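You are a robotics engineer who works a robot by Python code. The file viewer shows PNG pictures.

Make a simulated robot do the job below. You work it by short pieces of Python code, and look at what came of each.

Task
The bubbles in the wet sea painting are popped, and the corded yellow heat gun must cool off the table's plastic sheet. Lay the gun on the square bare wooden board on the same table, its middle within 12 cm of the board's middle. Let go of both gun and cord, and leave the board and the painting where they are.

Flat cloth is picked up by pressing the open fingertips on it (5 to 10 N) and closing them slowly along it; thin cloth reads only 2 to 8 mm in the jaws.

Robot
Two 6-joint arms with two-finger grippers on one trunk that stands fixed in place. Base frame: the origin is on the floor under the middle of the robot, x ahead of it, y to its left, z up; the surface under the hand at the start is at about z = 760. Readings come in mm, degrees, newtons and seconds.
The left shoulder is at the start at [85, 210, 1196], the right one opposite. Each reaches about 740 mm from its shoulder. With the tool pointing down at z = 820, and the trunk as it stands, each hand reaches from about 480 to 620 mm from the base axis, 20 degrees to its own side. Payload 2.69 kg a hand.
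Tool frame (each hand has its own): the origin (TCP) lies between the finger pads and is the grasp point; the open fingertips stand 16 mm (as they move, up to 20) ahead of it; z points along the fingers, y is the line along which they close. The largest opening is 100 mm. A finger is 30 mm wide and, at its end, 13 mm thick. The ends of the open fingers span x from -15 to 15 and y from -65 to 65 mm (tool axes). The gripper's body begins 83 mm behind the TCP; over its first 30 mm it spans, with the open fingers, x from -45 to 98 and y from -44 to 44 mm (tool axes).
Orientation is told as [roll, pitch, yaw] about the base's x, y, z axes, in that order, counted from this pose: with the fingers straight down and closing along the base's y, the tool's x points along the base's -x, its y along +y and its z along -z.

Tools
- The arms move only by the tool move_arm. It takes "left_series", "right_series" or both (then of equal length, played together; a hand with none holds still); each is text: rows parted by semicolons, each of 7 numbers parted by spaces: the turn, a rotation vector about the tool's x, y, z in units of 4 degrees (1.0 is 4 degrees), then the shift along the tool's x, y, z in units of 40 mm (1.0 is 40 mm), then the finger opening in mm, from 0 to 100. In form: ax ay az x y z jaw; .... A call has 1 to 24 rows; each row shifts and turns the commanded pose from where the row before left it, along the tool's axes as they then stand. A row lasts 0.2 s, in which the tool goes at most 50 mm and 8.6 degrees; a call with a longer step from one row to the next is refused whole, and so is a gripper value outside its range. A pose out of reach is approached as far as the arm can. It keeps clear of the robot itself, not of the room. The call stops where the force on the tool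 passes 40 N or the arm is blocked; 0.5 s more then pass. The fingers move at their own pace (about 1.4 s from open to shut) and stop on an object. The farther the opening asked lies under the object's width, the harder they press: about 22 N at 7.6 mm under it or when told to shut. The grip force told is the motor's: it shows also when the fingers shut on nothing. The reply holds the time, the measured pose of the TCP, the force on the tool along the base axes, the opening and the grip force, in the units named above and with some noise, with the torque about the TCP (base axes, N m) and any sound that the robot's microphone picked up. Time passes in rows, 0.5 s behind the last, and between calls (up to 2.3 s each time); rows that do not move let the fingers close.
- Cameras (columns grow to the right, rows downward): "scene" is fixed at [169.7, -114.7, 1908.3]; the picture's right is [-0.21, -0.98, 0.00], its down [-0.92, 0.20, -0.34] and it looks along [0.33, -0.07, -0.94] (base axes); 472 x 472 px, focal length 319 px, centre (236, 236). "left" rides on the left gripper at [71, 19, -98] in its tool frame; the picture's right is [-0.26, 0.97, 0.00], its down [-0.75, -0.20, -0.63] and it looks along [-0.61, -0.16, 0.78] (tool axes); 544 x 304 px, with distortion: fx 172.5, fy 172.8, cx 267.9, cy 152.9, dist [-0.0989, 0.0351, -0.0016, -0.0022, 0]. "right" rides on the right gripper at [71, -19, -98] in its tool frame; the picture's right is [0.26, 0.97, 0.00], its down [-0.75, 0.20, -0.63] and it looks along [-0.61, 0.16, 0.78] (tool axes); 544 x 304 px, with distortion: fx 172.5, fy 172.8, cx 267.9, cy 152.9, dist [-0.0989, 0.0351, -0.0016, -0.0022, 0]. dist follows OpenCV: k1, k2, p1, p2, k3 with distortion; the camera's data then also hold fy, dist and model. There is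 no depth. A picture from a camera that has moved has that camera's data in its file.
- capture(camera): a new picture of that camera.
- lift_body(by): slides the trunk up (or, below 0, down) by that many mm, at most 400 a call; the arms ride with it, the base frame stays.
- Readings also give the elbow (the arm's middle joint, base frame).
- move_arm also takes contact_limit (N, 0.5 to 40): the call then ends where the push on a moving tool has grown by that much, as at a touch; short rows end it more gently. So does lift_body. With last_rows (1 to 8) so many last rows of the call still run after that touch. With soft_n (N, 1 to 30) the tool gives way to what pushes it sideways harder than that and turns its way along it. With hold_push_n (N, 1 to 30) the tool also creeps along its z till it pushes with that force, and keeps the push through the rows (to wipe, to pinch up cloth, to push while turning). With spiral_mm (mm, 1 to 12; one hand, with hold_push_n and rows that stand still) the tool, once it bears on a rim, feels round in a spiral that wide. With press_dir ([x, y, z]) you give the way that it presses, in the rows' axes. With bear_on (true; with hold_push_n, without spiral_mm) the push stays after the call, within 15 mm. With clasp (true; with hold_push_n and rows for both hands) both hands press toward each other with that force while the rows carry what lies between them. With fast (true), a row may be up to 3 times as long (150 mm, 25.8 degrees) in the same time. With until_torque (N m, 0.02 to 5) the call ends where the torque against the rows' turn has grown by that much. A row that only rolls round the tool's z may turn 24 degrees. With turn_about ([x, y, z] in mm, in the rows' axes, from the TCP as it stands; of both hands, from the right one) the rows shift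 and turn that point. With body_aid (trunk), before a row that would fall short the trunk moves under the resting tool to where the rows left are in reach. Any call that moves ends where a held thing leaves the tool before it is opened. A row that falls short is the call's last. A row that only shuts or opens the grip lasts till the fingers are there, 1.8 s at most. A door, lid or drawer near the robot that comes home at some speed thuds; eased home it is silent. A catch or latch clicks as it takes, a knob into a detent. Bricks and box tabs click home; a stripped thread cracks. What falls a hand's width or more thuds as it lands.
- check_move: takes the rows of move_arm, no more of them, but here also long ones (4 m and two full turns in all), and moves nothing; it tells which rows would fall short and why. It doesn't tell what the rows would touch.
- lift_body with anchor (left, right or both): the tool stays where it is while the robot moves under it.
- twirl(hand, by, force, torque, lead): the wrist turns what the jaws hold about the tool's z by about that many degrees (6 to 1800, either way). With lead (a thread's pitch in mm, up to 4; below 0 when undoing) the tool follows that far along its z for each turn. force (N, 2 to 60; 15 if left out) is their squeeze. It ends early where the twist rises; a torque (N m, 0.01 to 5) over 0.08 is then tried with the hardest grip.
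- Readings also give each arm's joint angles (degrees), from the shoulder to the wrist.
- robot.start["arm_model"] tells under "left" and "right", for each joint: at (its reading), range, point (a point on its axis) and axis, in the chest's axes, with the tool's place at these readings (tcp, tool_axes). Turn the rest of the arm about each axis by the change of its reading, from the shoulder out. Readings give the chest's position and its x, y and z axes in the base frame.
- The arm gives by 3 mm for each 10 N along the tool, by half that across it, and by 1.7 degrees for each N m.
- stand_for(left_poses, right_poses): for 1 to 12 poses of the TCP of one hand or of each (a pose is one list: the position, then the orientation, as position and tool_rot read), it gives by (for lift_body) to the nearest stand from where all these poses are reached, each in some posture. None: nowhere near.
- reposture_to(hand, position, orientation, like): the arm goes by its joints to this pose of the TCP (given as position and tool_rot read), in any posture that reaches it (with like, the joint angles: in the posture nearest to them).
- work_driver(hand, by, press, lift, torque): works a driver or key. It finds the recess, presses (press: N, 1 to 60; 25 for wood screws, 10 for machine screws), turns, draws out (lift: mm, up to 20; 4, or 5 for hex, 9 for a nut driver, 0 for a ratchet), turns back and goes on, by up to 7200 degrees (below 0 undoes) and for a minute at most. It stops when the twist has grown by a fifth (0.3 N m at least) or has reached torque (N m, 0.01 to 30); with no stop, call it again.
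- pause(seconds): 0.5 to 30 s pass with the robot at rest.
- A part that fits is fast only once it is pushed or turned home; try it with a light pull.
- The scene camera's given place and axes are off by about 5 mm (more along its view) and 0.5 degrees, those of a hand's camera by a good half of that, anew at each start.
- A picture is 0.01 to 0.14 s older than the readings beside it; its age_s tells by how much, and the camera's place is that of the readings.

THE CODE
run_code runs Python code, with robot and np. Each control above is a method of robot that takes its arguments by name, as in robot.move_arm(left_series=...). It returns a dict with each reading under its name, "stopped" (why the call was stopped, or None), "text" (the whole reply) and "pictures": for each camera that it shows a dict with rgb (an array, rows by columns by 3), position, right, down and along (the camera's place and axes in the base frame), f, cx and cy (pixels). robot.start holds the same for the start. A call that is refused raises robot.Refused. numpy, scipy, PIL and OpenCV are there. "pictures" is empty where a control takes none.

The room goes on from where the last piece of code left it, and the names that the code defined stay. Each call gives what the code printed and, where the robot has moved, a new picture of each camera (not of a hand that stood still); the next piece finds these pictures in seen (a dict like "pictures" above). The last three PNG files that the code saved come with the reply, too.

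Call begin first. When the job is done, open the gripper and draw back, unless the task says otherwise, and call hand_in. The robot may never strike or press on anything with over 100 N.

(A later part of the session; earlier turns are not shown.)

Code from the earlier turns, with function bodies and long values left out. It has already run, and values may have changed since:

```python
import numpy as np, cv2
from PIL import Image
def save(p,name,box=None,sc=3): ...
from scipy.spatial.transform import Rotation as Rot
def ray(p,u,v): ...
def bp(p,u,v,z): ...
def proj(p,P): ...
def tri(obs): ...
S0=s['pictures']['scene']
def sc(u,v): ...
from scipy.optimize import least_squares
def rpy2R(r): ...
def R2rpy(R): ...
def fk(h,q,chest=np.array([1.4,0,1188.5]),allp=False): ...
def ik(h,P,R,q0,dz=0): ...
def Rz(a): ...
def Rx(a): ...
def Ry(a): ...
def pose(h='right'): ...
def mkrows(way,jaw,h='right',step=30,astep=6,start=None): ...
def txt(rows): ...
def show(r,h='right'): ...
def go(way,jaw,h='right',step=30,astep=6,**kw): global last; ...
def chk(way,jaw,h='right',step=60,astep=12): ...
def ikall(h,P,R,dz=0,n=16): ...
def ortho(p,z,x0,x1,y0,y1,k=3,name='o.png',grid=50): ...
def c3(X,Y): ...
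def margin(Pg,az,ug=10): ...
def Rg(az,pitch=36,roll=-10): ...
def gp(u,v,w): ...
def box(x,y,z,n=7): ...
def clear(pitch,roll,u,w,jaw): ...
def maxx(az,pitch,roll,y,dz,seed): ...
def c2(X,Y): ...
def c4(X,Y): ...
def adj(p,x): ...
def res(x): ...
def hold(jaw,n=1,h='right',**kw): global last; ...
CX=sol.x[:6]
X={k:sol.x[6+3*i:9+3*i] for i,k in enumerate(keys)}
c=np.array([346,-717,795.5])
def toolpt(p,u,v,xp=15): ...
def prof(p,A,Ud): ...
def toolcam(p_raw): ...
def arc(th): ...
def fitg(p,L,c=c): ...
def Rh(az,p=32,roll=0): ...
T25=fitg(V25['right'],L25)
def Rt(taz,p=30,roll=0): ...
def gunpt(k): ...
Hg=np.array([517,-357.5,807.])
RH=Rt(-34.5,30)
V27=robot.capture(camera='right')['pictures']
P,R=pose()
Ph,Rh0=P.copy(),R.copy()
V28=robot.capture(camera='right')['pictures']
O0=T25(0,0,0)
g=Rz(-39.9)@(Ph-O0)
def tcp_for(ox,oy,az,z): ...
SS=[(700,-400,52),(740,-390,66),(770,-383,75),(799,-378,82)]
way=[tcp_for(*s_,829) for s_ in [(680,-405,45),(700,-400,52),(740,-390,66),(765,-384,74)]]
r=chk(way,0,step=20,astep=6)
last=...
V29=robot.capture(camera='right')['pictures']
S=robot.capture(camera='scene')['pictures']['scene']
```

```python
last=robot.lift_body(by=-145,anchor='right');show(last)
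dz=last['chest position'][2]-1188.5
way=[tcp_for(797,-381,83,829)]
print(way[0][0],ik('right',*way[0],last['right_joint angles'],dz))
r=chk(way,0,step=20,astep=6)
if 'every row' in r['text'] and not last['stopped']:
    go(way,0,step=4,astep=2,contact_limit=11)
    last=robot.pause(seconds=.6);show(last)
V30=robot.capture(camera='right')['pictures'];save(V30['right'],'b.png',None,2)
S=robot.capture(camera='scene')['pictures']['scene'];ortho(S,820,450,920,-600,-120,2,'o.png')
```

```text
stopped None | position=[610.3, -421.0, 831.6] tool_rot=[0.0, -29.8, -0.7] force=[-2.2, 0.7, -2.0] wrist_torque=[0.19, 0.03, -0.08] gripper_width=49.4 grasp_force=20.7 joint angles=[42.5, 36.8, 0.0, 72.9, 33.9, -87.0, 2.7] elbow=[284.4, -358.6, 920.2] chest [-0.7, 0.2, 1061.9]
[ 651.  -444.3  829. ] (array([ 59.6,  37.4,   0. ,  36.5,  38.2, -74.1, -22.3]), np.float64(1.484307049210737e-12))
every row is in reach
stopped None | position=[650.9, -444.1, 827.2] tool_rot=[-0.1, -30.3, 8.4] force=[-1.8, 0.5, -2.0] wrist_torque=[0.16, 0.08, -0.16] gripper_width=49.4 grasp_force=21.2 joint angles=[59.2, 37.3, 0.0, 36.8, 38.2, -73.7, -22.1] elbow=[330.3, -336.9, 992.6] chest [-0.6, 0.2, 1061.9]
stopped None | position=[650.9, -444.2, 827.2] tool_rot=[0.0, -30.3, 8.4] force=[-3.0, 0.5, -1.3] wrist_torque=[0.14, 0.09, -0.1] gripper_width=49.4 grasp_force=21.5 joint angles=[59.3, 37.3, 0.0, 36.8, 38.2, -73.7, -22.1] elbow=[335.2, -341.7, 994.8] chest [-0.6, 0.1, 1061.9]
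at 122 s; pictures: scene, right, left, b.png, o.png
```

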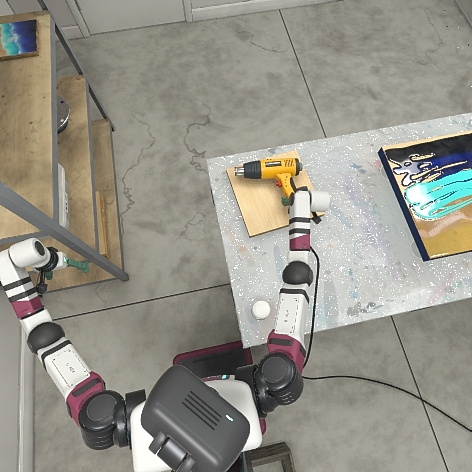

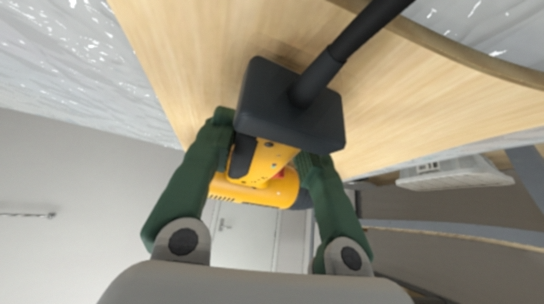

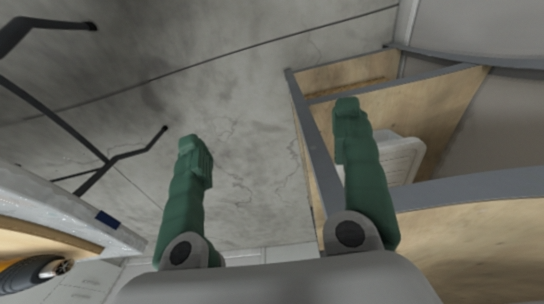

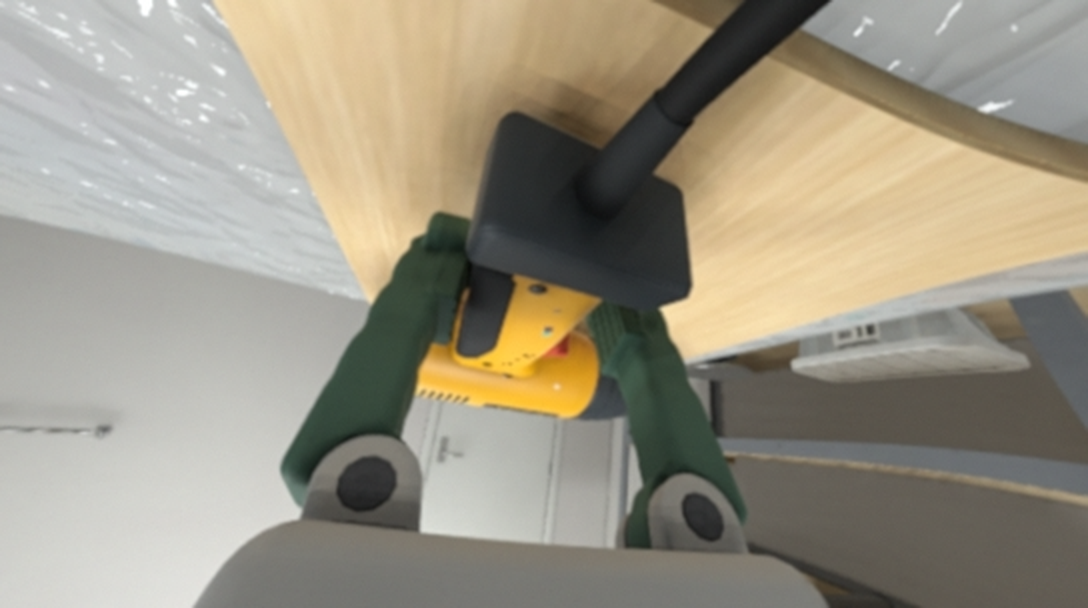

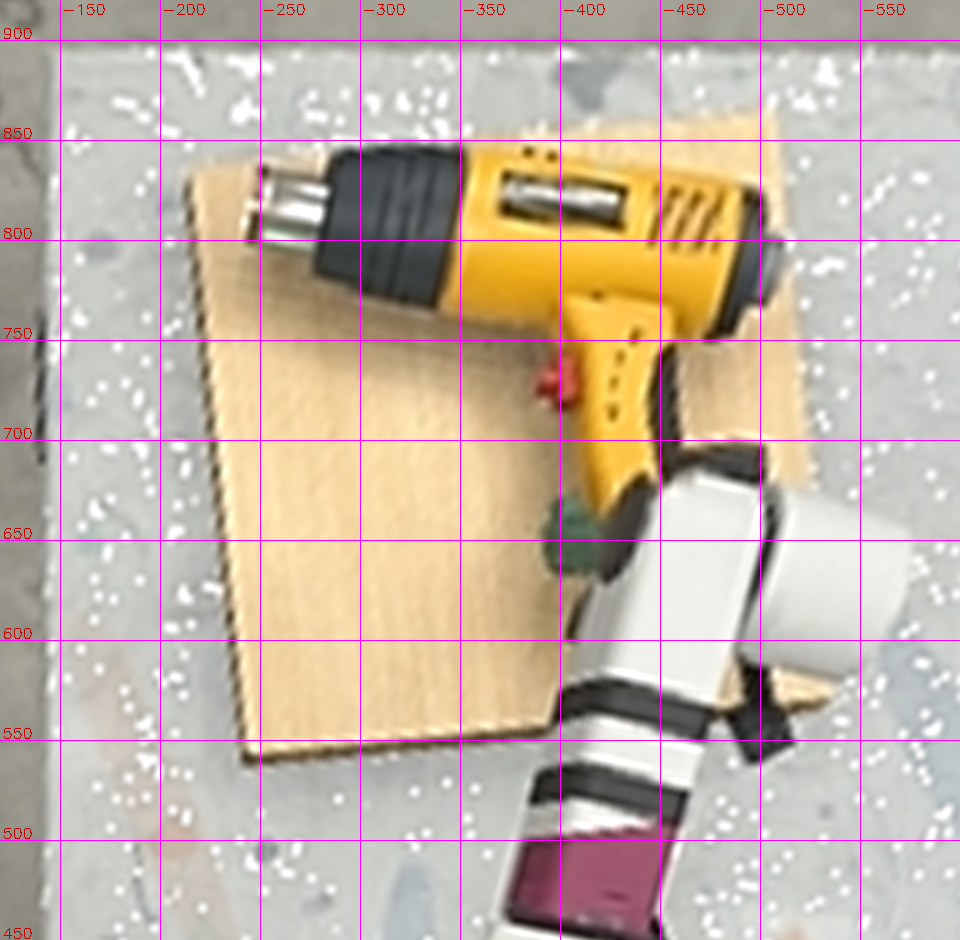

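```python
P,R=pose()
go([(P+[-3,0,-6],R)],0,step=1.5,contact_limit=4)
last=robot.pause(seconds=.6);show(last)
hold(66);hold(66,2)
Va=robot.capture(camera='right')['pictures'];save(Va['right'],'a.png',None,2)
last=robot.pause(seconds=8);show(last)
Vb=robot.capture(camera='right')['pictures'];save(Vb['right'],'b.png',None,2)
```

```text
stopped None | position=[647.4, -443.6, 822.0] tool_rot=[0.0, -30.4, 8.1] force=[-0.2, -0.6, -0.9] wrist_torque=[0.11, 0.04, -0.21] gripper_width=49.4 grasp_force=21.0 joint angles=[57.3, 37.2, 0.0, 39.4, 38.3, -73.9, -20.9] elbow=[328.9, -339.3, 980.2] chest [-0.2, 0.2, 1061.9]
stopped None | position=[647.4, -443.6, 822.2] tool_rot=[-0.1, -30.3, 8.2] force=[-0.3, 0.4, -1.5] wrist_torque=[0.15, 0.05, -0.27] gripper_width=49.4 grasp_force=20.3 joint angles=[57.4, 37.2, 0.0, 39.3, 38.3, -73.9, -21.0] elbow=[330.2, -339.8, 983.8] chest [0.9, 0.3, 1061.5]
stopped None | position=[648.4, -444.2, 823.5] tool_rot=[-0.1, -30.2, 8.7] force=[-0.5, 0.5, 0.3] wrist_torque=[-0.01, -0.03, 0.0] gripper_width=65.6 grasp_force=0.6 joint angles=[58.2, 37.4, 0.0, 37.7, 38.6, -73.6, -22.2] elbow=[329.0, -341.5, 985.8] chest [-0.5, 1.1, 1062.5]
stopped None | position=[648.3, -444.2, 823.3] tool_rot=[0.0, -30.2, 8.6] force=[0.2, 1.0, 0.3] wrist_torque=[0.03, 0.02, -0.04] gripper_width=65.6 grasp_force=0.2 joint angles=[58.2, 37.4, 0.0, 37.7, 38.6, -73.6, -22.2] elbow=[330.8, -337.5, 988.7] chest [-0.4, 1.2, 1062.5]
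stopped None | position=[648.2, -444.2, 823.2] tool_rot=[0.0, -30.2, 8.6] force=[-0.4, 0.8, 0.1] wrist_torque=[0.0, 0.01, -0.01] gripper_width=65.6 grasp_force=0.3 joint angles=[58.2, 37.4, 0.0, 37.7, 38.6, -73.6, -22.2] elbow=[330.8, -337.5, 988.7] chest [-0.4, 1.2, 1062.5]
at 134 s; pictures: scene, right, a.png, b.png
```

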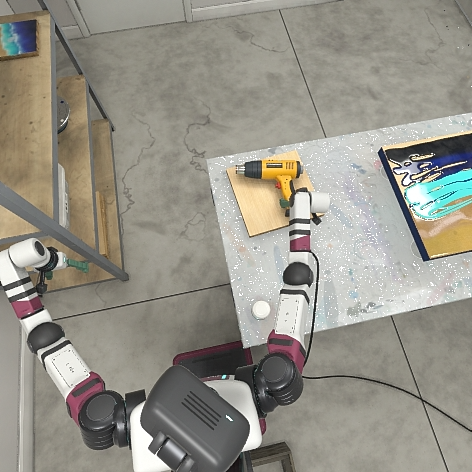

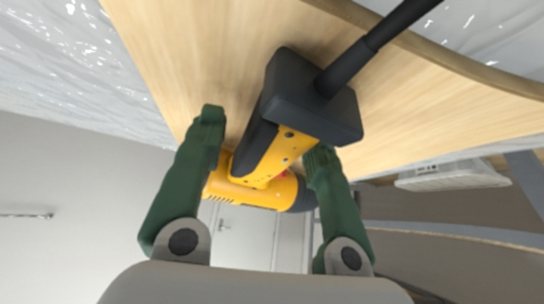

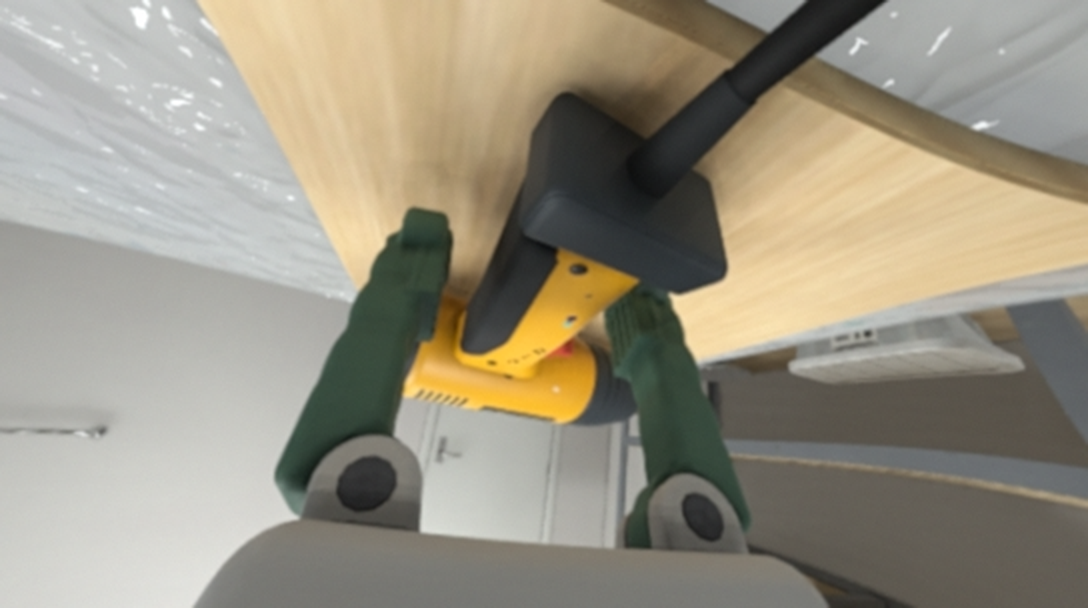

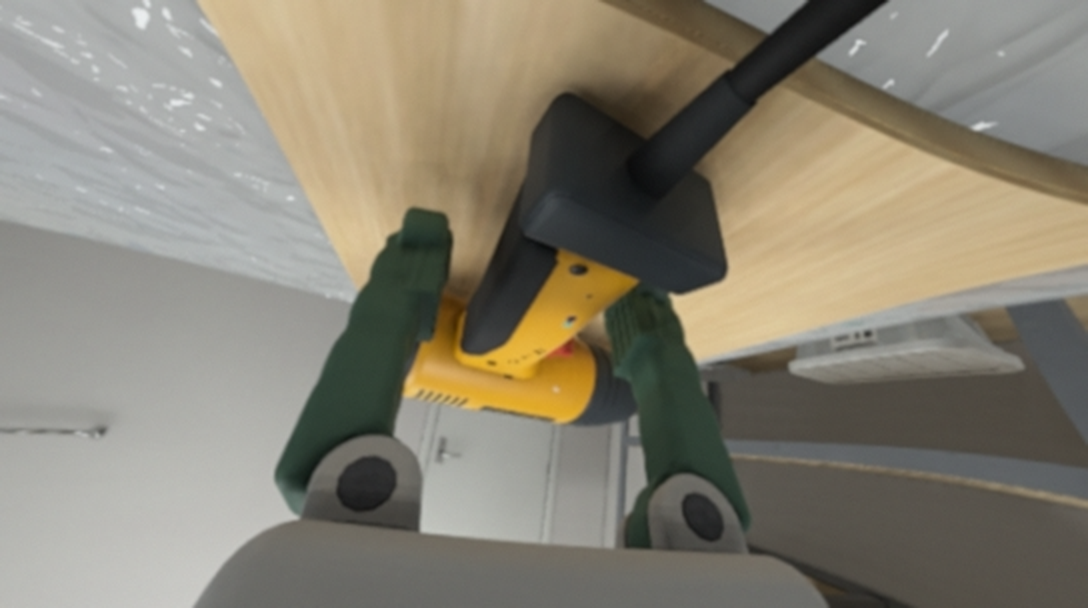

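```python
hold(80);hold(100);last=robot.pause(seconds=4);show(last)
Va=robot.capture(camera='right')['pictures'];save(Va['right'],'a.png',None,2)
S=robot.capture(camera='scene')['pictures']['scene'];ortho(S,820,450,920,-600,-120,2,'o.png');save(S,'b.png',(200,120,440,400),4)
```

```text
stopped None | position=[648.2, -444.4, 823.0] tool_rot=[0.0, -30.2, 8.6] force=[-0.3, 0.6, -0.6] wrist_torque=[0.04, 0.01, 0.01] gripper_width=79.4 grasp_force=0.1 joint angles=[58.2, 37.3, 0.0, 37.8, 38.6, -73.6, -22.2] elbow=[330.8, -337.5, 988.7] chest [-0.3, 0.9, 1062.5]
stopped None | position=[647.7, -444.6, 822.9] tool_rot=[0.0, -30.2, 8.7] force=[-0.5, 0.6, 0.0] wrist_torque=[-0.02, 0.0, -0.03] gripper_width=99.6 grasp_force=0.1 joint angles=[58.3, 37.3, 0.0, 37.5, 38.6, -73.5, -22.3] elbow=[329.6, -338.4, 987.1] chest [-0.3, 0.9, 1062.5]
stopped None | position=[647.6, -444.7, 822.8] tool_rot=[0.0, -30.2, 8.6] force=[-0.6, -0.2, -0.2] wrist_torque=[0.0, 0.01, -0.01] gripper_width=99.6 grasp_force=0.1 joint angles=[58.3, 37.3, 0.0, 37.5, 38.6, -73.5, -22.3] elbow=[329.6, -338.4, 987.1] chest [-0.3, 0.9, 1062.5]
at 140 s; pictures: scene, right, a.png, o.png, b.png
```

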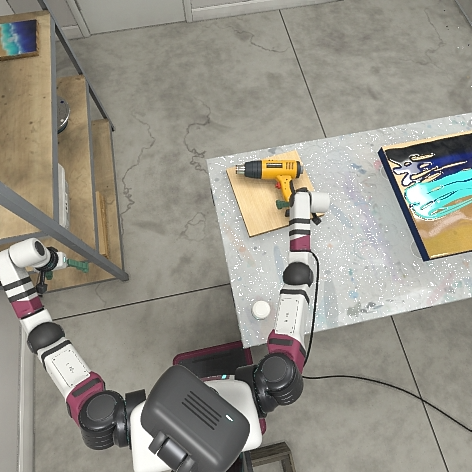

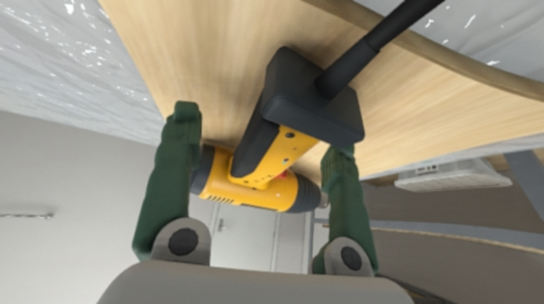

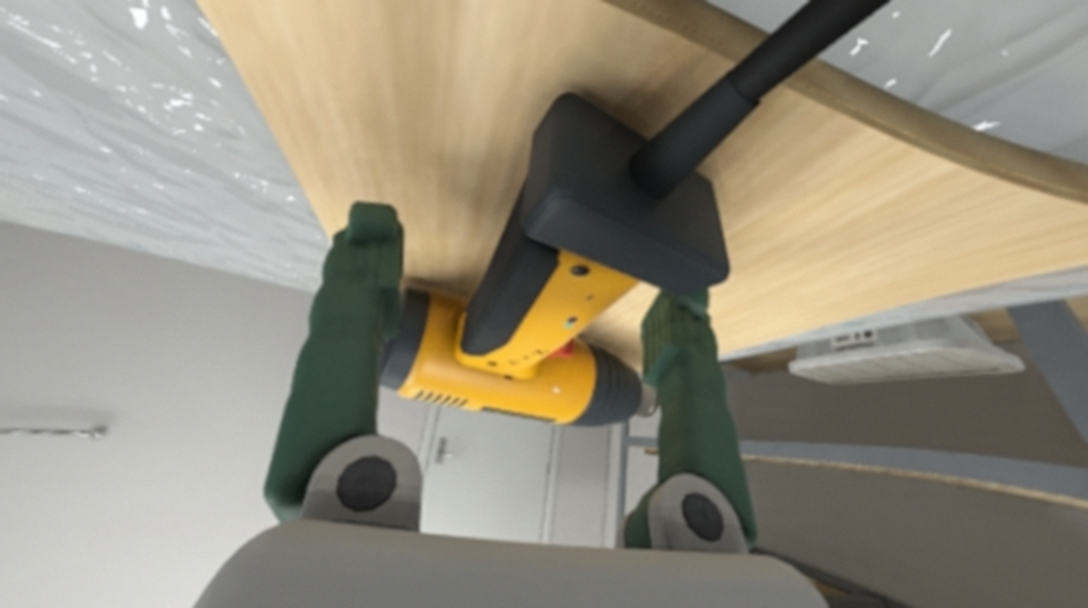

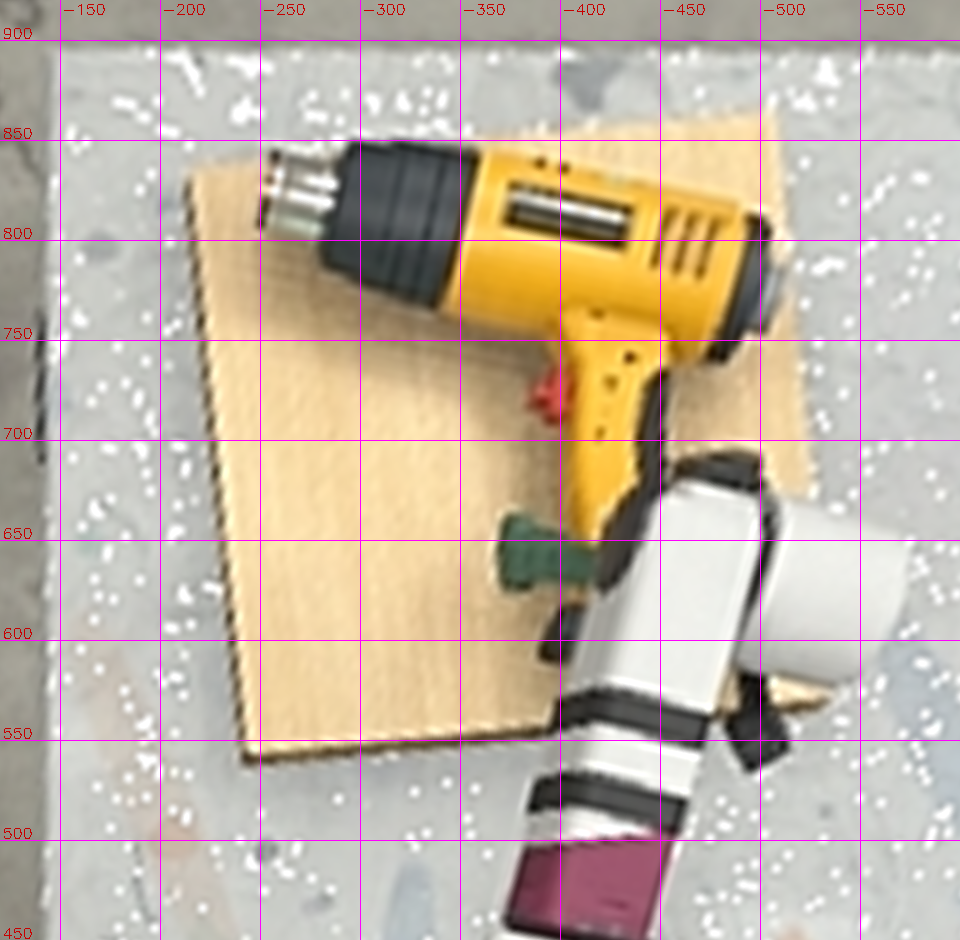

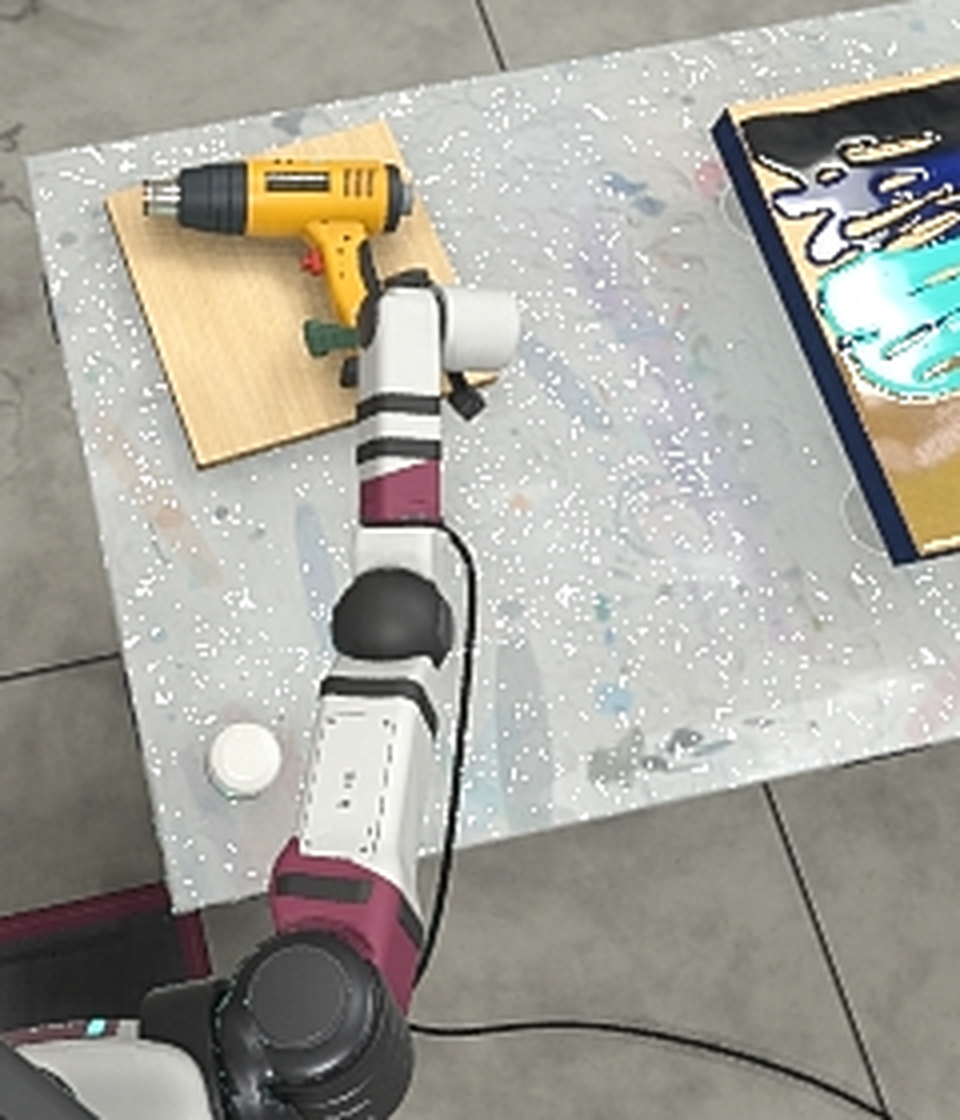

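```python
P,R=pose()
go([(P+[-3,0,45],R)],100,step=8,contact_limit=4)
if not last['stopped']:
    last=robot.lift_body(by=125);show(last)
    Vc=robot.capture(camera='right')['pictures'];save(Vc['right'],'a.png',None,2)
    way=[(np.array([560,-500,1000]),Rt(-5,18)),(np.array([440,-560,1000]),Rt(-10,5))]
    r=chk(way,100,step=30,astep=6)
```

```text
stopped None | position=[644.5, -445.2, 867.2] tool_rot=[-0.1, -30.2, 8.6] force=[-0.2, 0.0, 0.4] wrist_torque=[0.0, -0.01, 0.01] gripper_width=99.6 grasp_force=0.1 joint angles=[58.4, 39.7, 0.0, 46.7, 39.2, -81.8, -17.8] elbow=[327.2, -347.6, 992.2] chest [-0.4, 0.9, 1062.5]
stopped None | position=[644.4, -444.3, 991.6] tool_rot=[-0.1, -30.1, 8.6] force=[-0.9, 0.9, -0.1] wrist_torque=[0.01, 0.0, -0.01] gripper_width=99.6 grasp_force=0.1 joint angles=[58.6, 39.9, 0.0, 46.7, 39.3, -82.1, -17.8] elbow=[325.9, -346.9, 1116.0] chest [0.5, 0.3, 1183.3]
every row is in reach
at 144 s; pictures: scene, right, left, a.png
```

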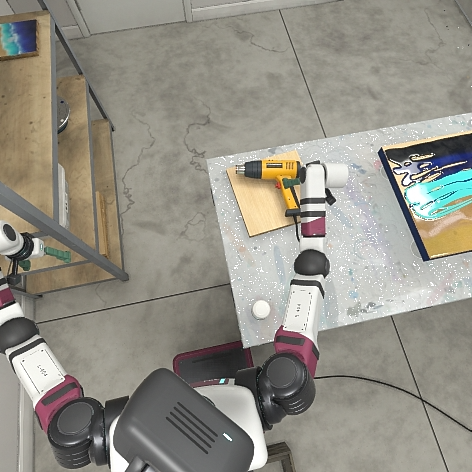

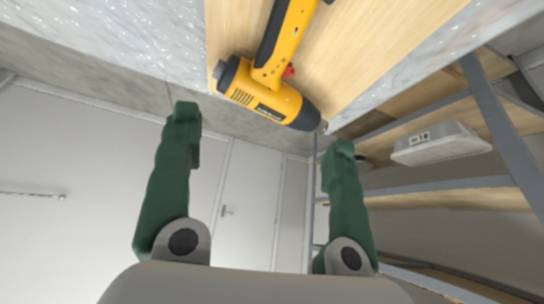

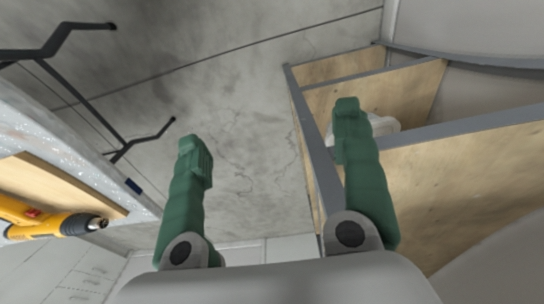

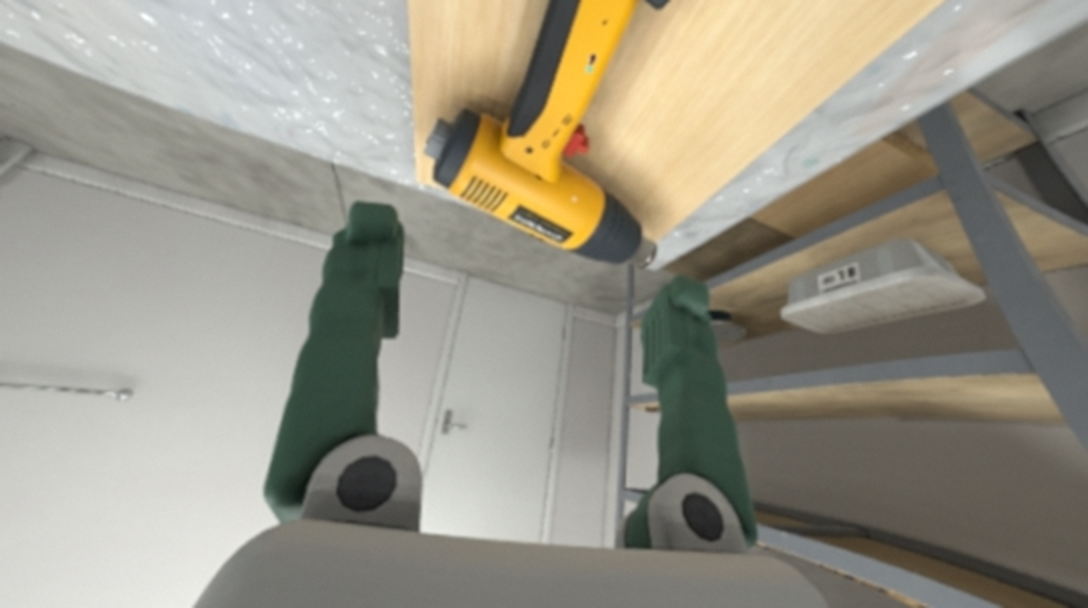

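```python
go(way,100,step=20,astep=4)
Sa=robot.capture(camera='scene')['pictures']['scene']
last=robot.pause(seconds=20);show(last)
Sb=robot.capture(camera='scene')['pictures']['scene'];Vd=robot.capture(camera='right')['pictures']['right']
save(Sb,'b.png',(200,120,472,400),4);save(Vd,'a.png',(150,60,450,260),4)
def ymask(S,box):
    im=S['rgb'].astype(float)[box[1]:box[3],box[0]:box[2]]
    m=(im[...,2]<0.4*im[...,0])&(im[...,0]>150);yy,xx=np.nonzero(m);return xx.mean()+box[0],yy.mean()+box[1],len(xx)
print(ymask(Sa,(225,145,330,240)),ymask(Sb,(225,145,330,240)))
ov=np.dstack([cv2.cvtColor(S0['rgb'],7),cv2.cvtColor(Sb['rgb'],7),cv2.cvtColor(Sb['rgb'],7)])
save({'rgb':ov},'o.png',(200,110,472,370),3)
```

```text
stopped None | position=[443.2, -560.8, 999.6] tool_rot=[0.3, -5.2, -10.1] force=[-0.9, -0.1, 0.0] wrist_torque=[0.01, 0.0, 0.02] gripper_width=99.6 grasp_force=0.1 joint angles=[35.4, 64.6, 0.0, 73.1, 59.2, -110.8, 4.3] elbow=[215.7, -456.3, 1113.6] chest [0.0, -0.3, 1184.9]
stopped None | position=[443.2, -560.8, 999.6] tool_rot=[0.2, -5.2, -10.1] force=[0.6, -0.3, 0.7] wrist_torque=[0.01, 0.03, -0.02] gripper_width=99.6 grasp_force=0.1 joint angles=[35.4, 64.6, 0.0, 73.0, 59.2, -110.9, 4.3] elbow=[215.7, -456.3, 1113.6] chest [0.3, -0.1, 1184.8]
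(np.float64(281.8817934782609), np.float64(178.74592391304347), 736) (np.float64(281.9073569482289), np.float64(178.89782016348772), 734)
at 167 s; pictures: scene, right, b.png, a.png, o.png
```

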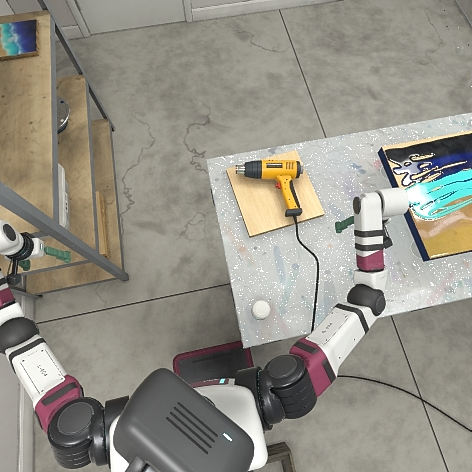

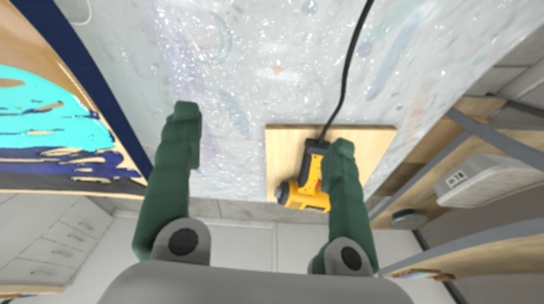

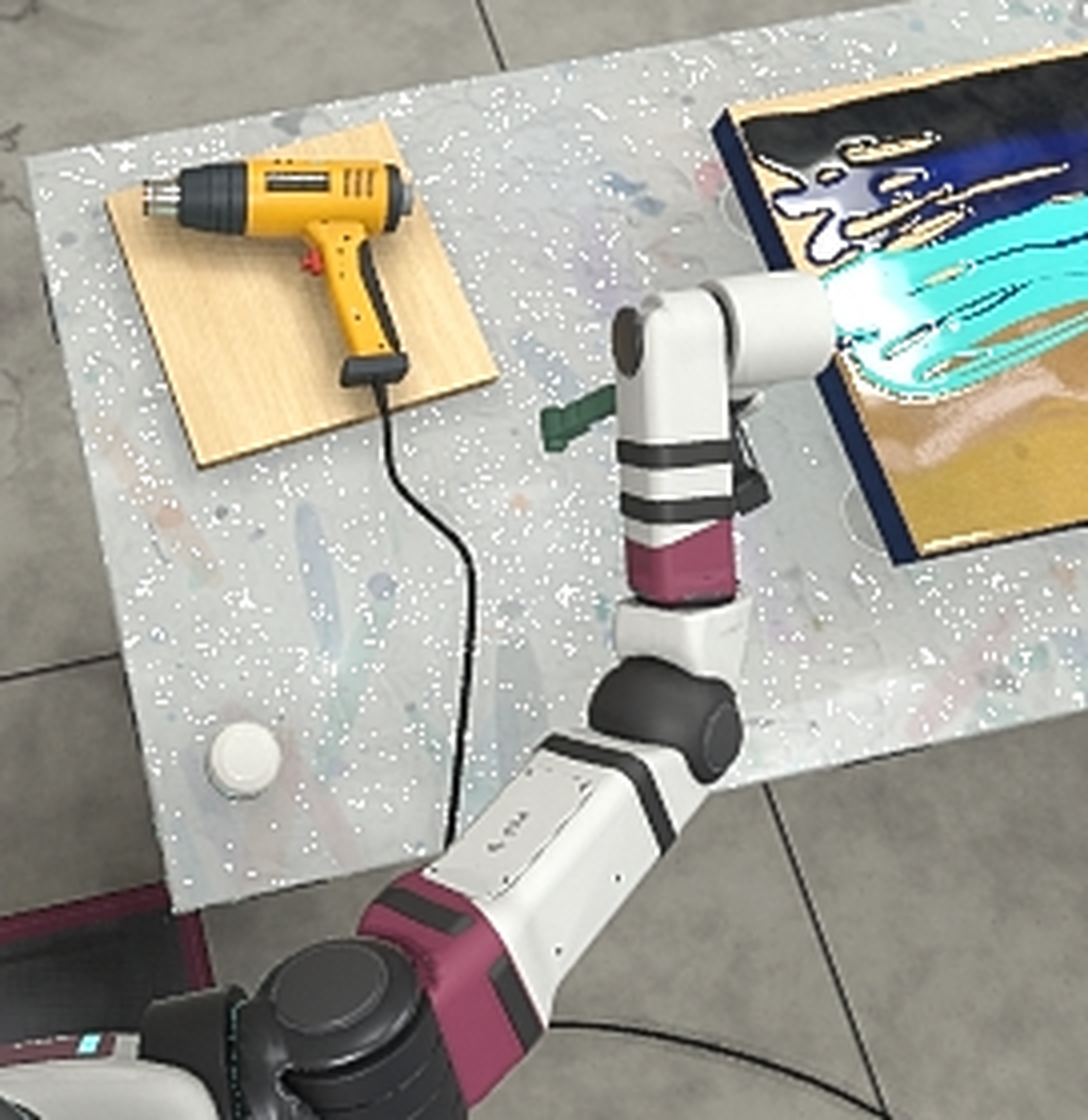

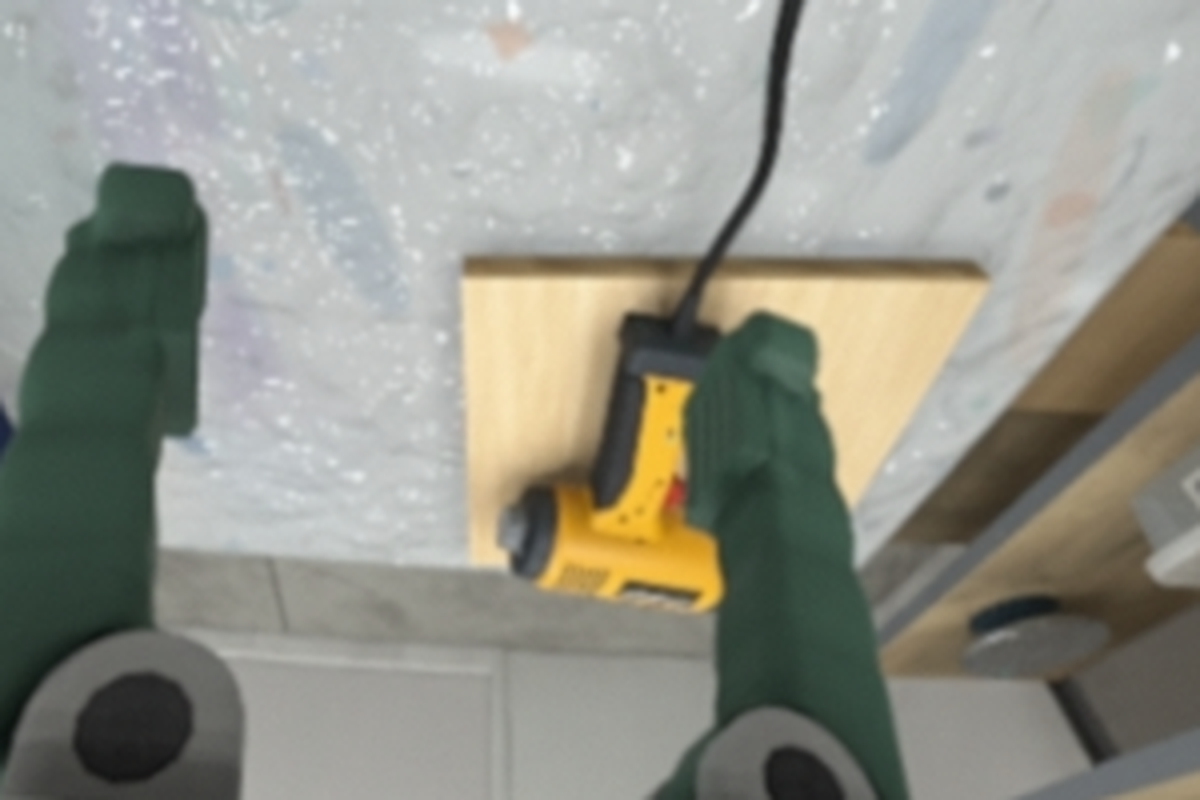

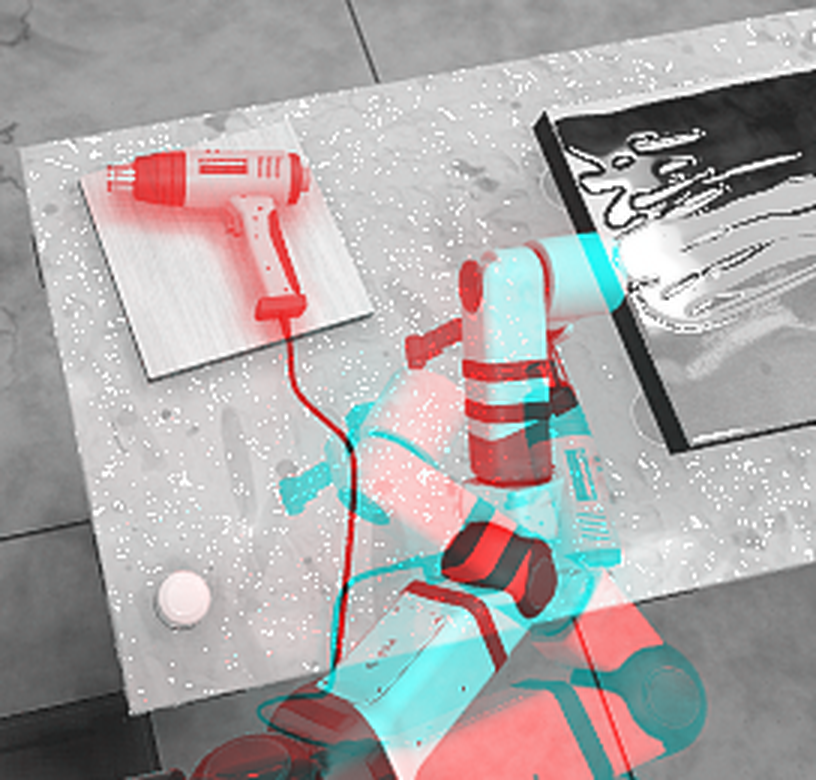

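```python
def s4(X_,Y_): return (200+(X_+.5)/4-.5,120+(Y_+.5)/4-.5)
noz=bp(Sb,*s4(145,197),816);rear=bp(Sb,*s4(405,197),816);foot=bp(Sb,*s4(374,374),798)
Bc=np.mean([bp(Sb,*sc(*uv),779) for uv in [(146,276),(424,201),(538,455),(239,544)]],0)
ud=(noz-rear)/np.linalg.norm(noz-rear);vd=np.array([-ud[1],ud[0],0]);Og=noz-137*ud
for nm,(u,v) in dict(barrel_mid=(5,0),weight=(-27,27),outline_mid=(5,77)).items(): print(nm,np.linalg.norm((Og+u*ud+v*vd-Bc)[:2]).round())
for nm,W in dict(noz=noz,rear=rear,foot=foot).items(): print(nm,'in board frame',(Rz(-5.4)@(W-Bc))[:2])
pc=adj(Vc['right'],CX)
X_sw=X['sw'];Lc=dict(screw1=(529,150),cy=(589,68),II=(567,120),l1=(508,217),l2=(520,204),l3=(573,234),l4=(562,245))
f=lambda x: np.concatenate([proj(pc,Rot.from_rotvec(np.radians(x[:3])).apply(X[k]-c)+c+x[3:])-c2(*Lc[k]) for k in Lc])
r=least_squares(f,[0,0,86,450,345,20]);print(r.x,np.abs(r.fun).max())
uv=proj(pc,Rot.from_rotvec(np.radians(r.x[:3])).apply(X_sw-c)+c+r.x[3:])
im=cv2.resize(Vc['right']['rgb'],None,fx=8,fy=8,interpolation=cv2.INTER_CUBIC);cv2.circle(im,tuple(int(a) for a in (uv+.5)*8),5,(0,0,255),-1)
Image.fromarray(im[200:900,1900:2700]).save('a.png')
```

```text
barrel_mid 77.0
weight 50.0
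outline_mid 18.0
noz in board frame [116.5 120.4]
rear in board frame [  40.  -123.8]
foot in board frame [-122.2  -32.6]
[  2.4  -2.   86.  452.6 346.8  23.7] 0.801106991408119
at 167 s; pictures: a.png
```

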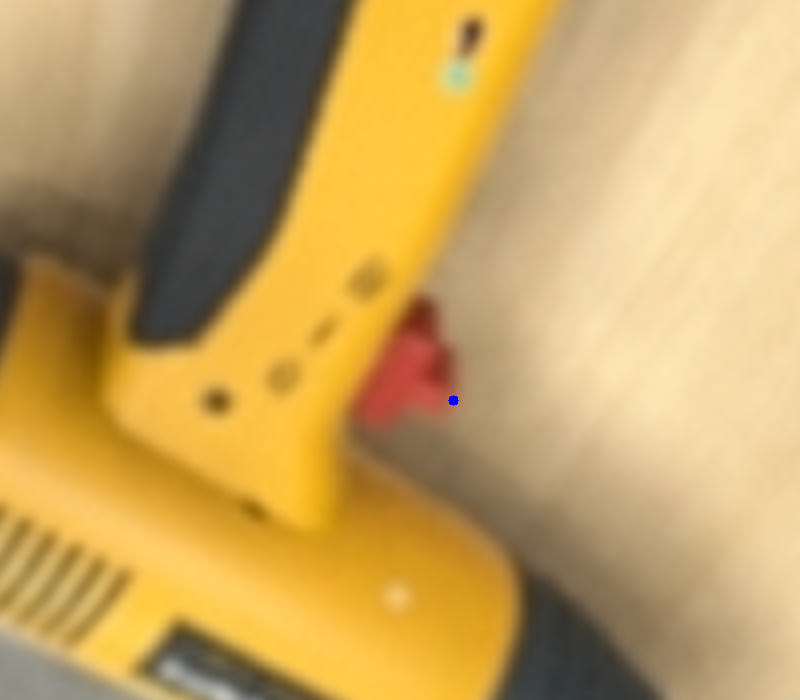

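Request:
hand_in()

```text
Handed in.
```

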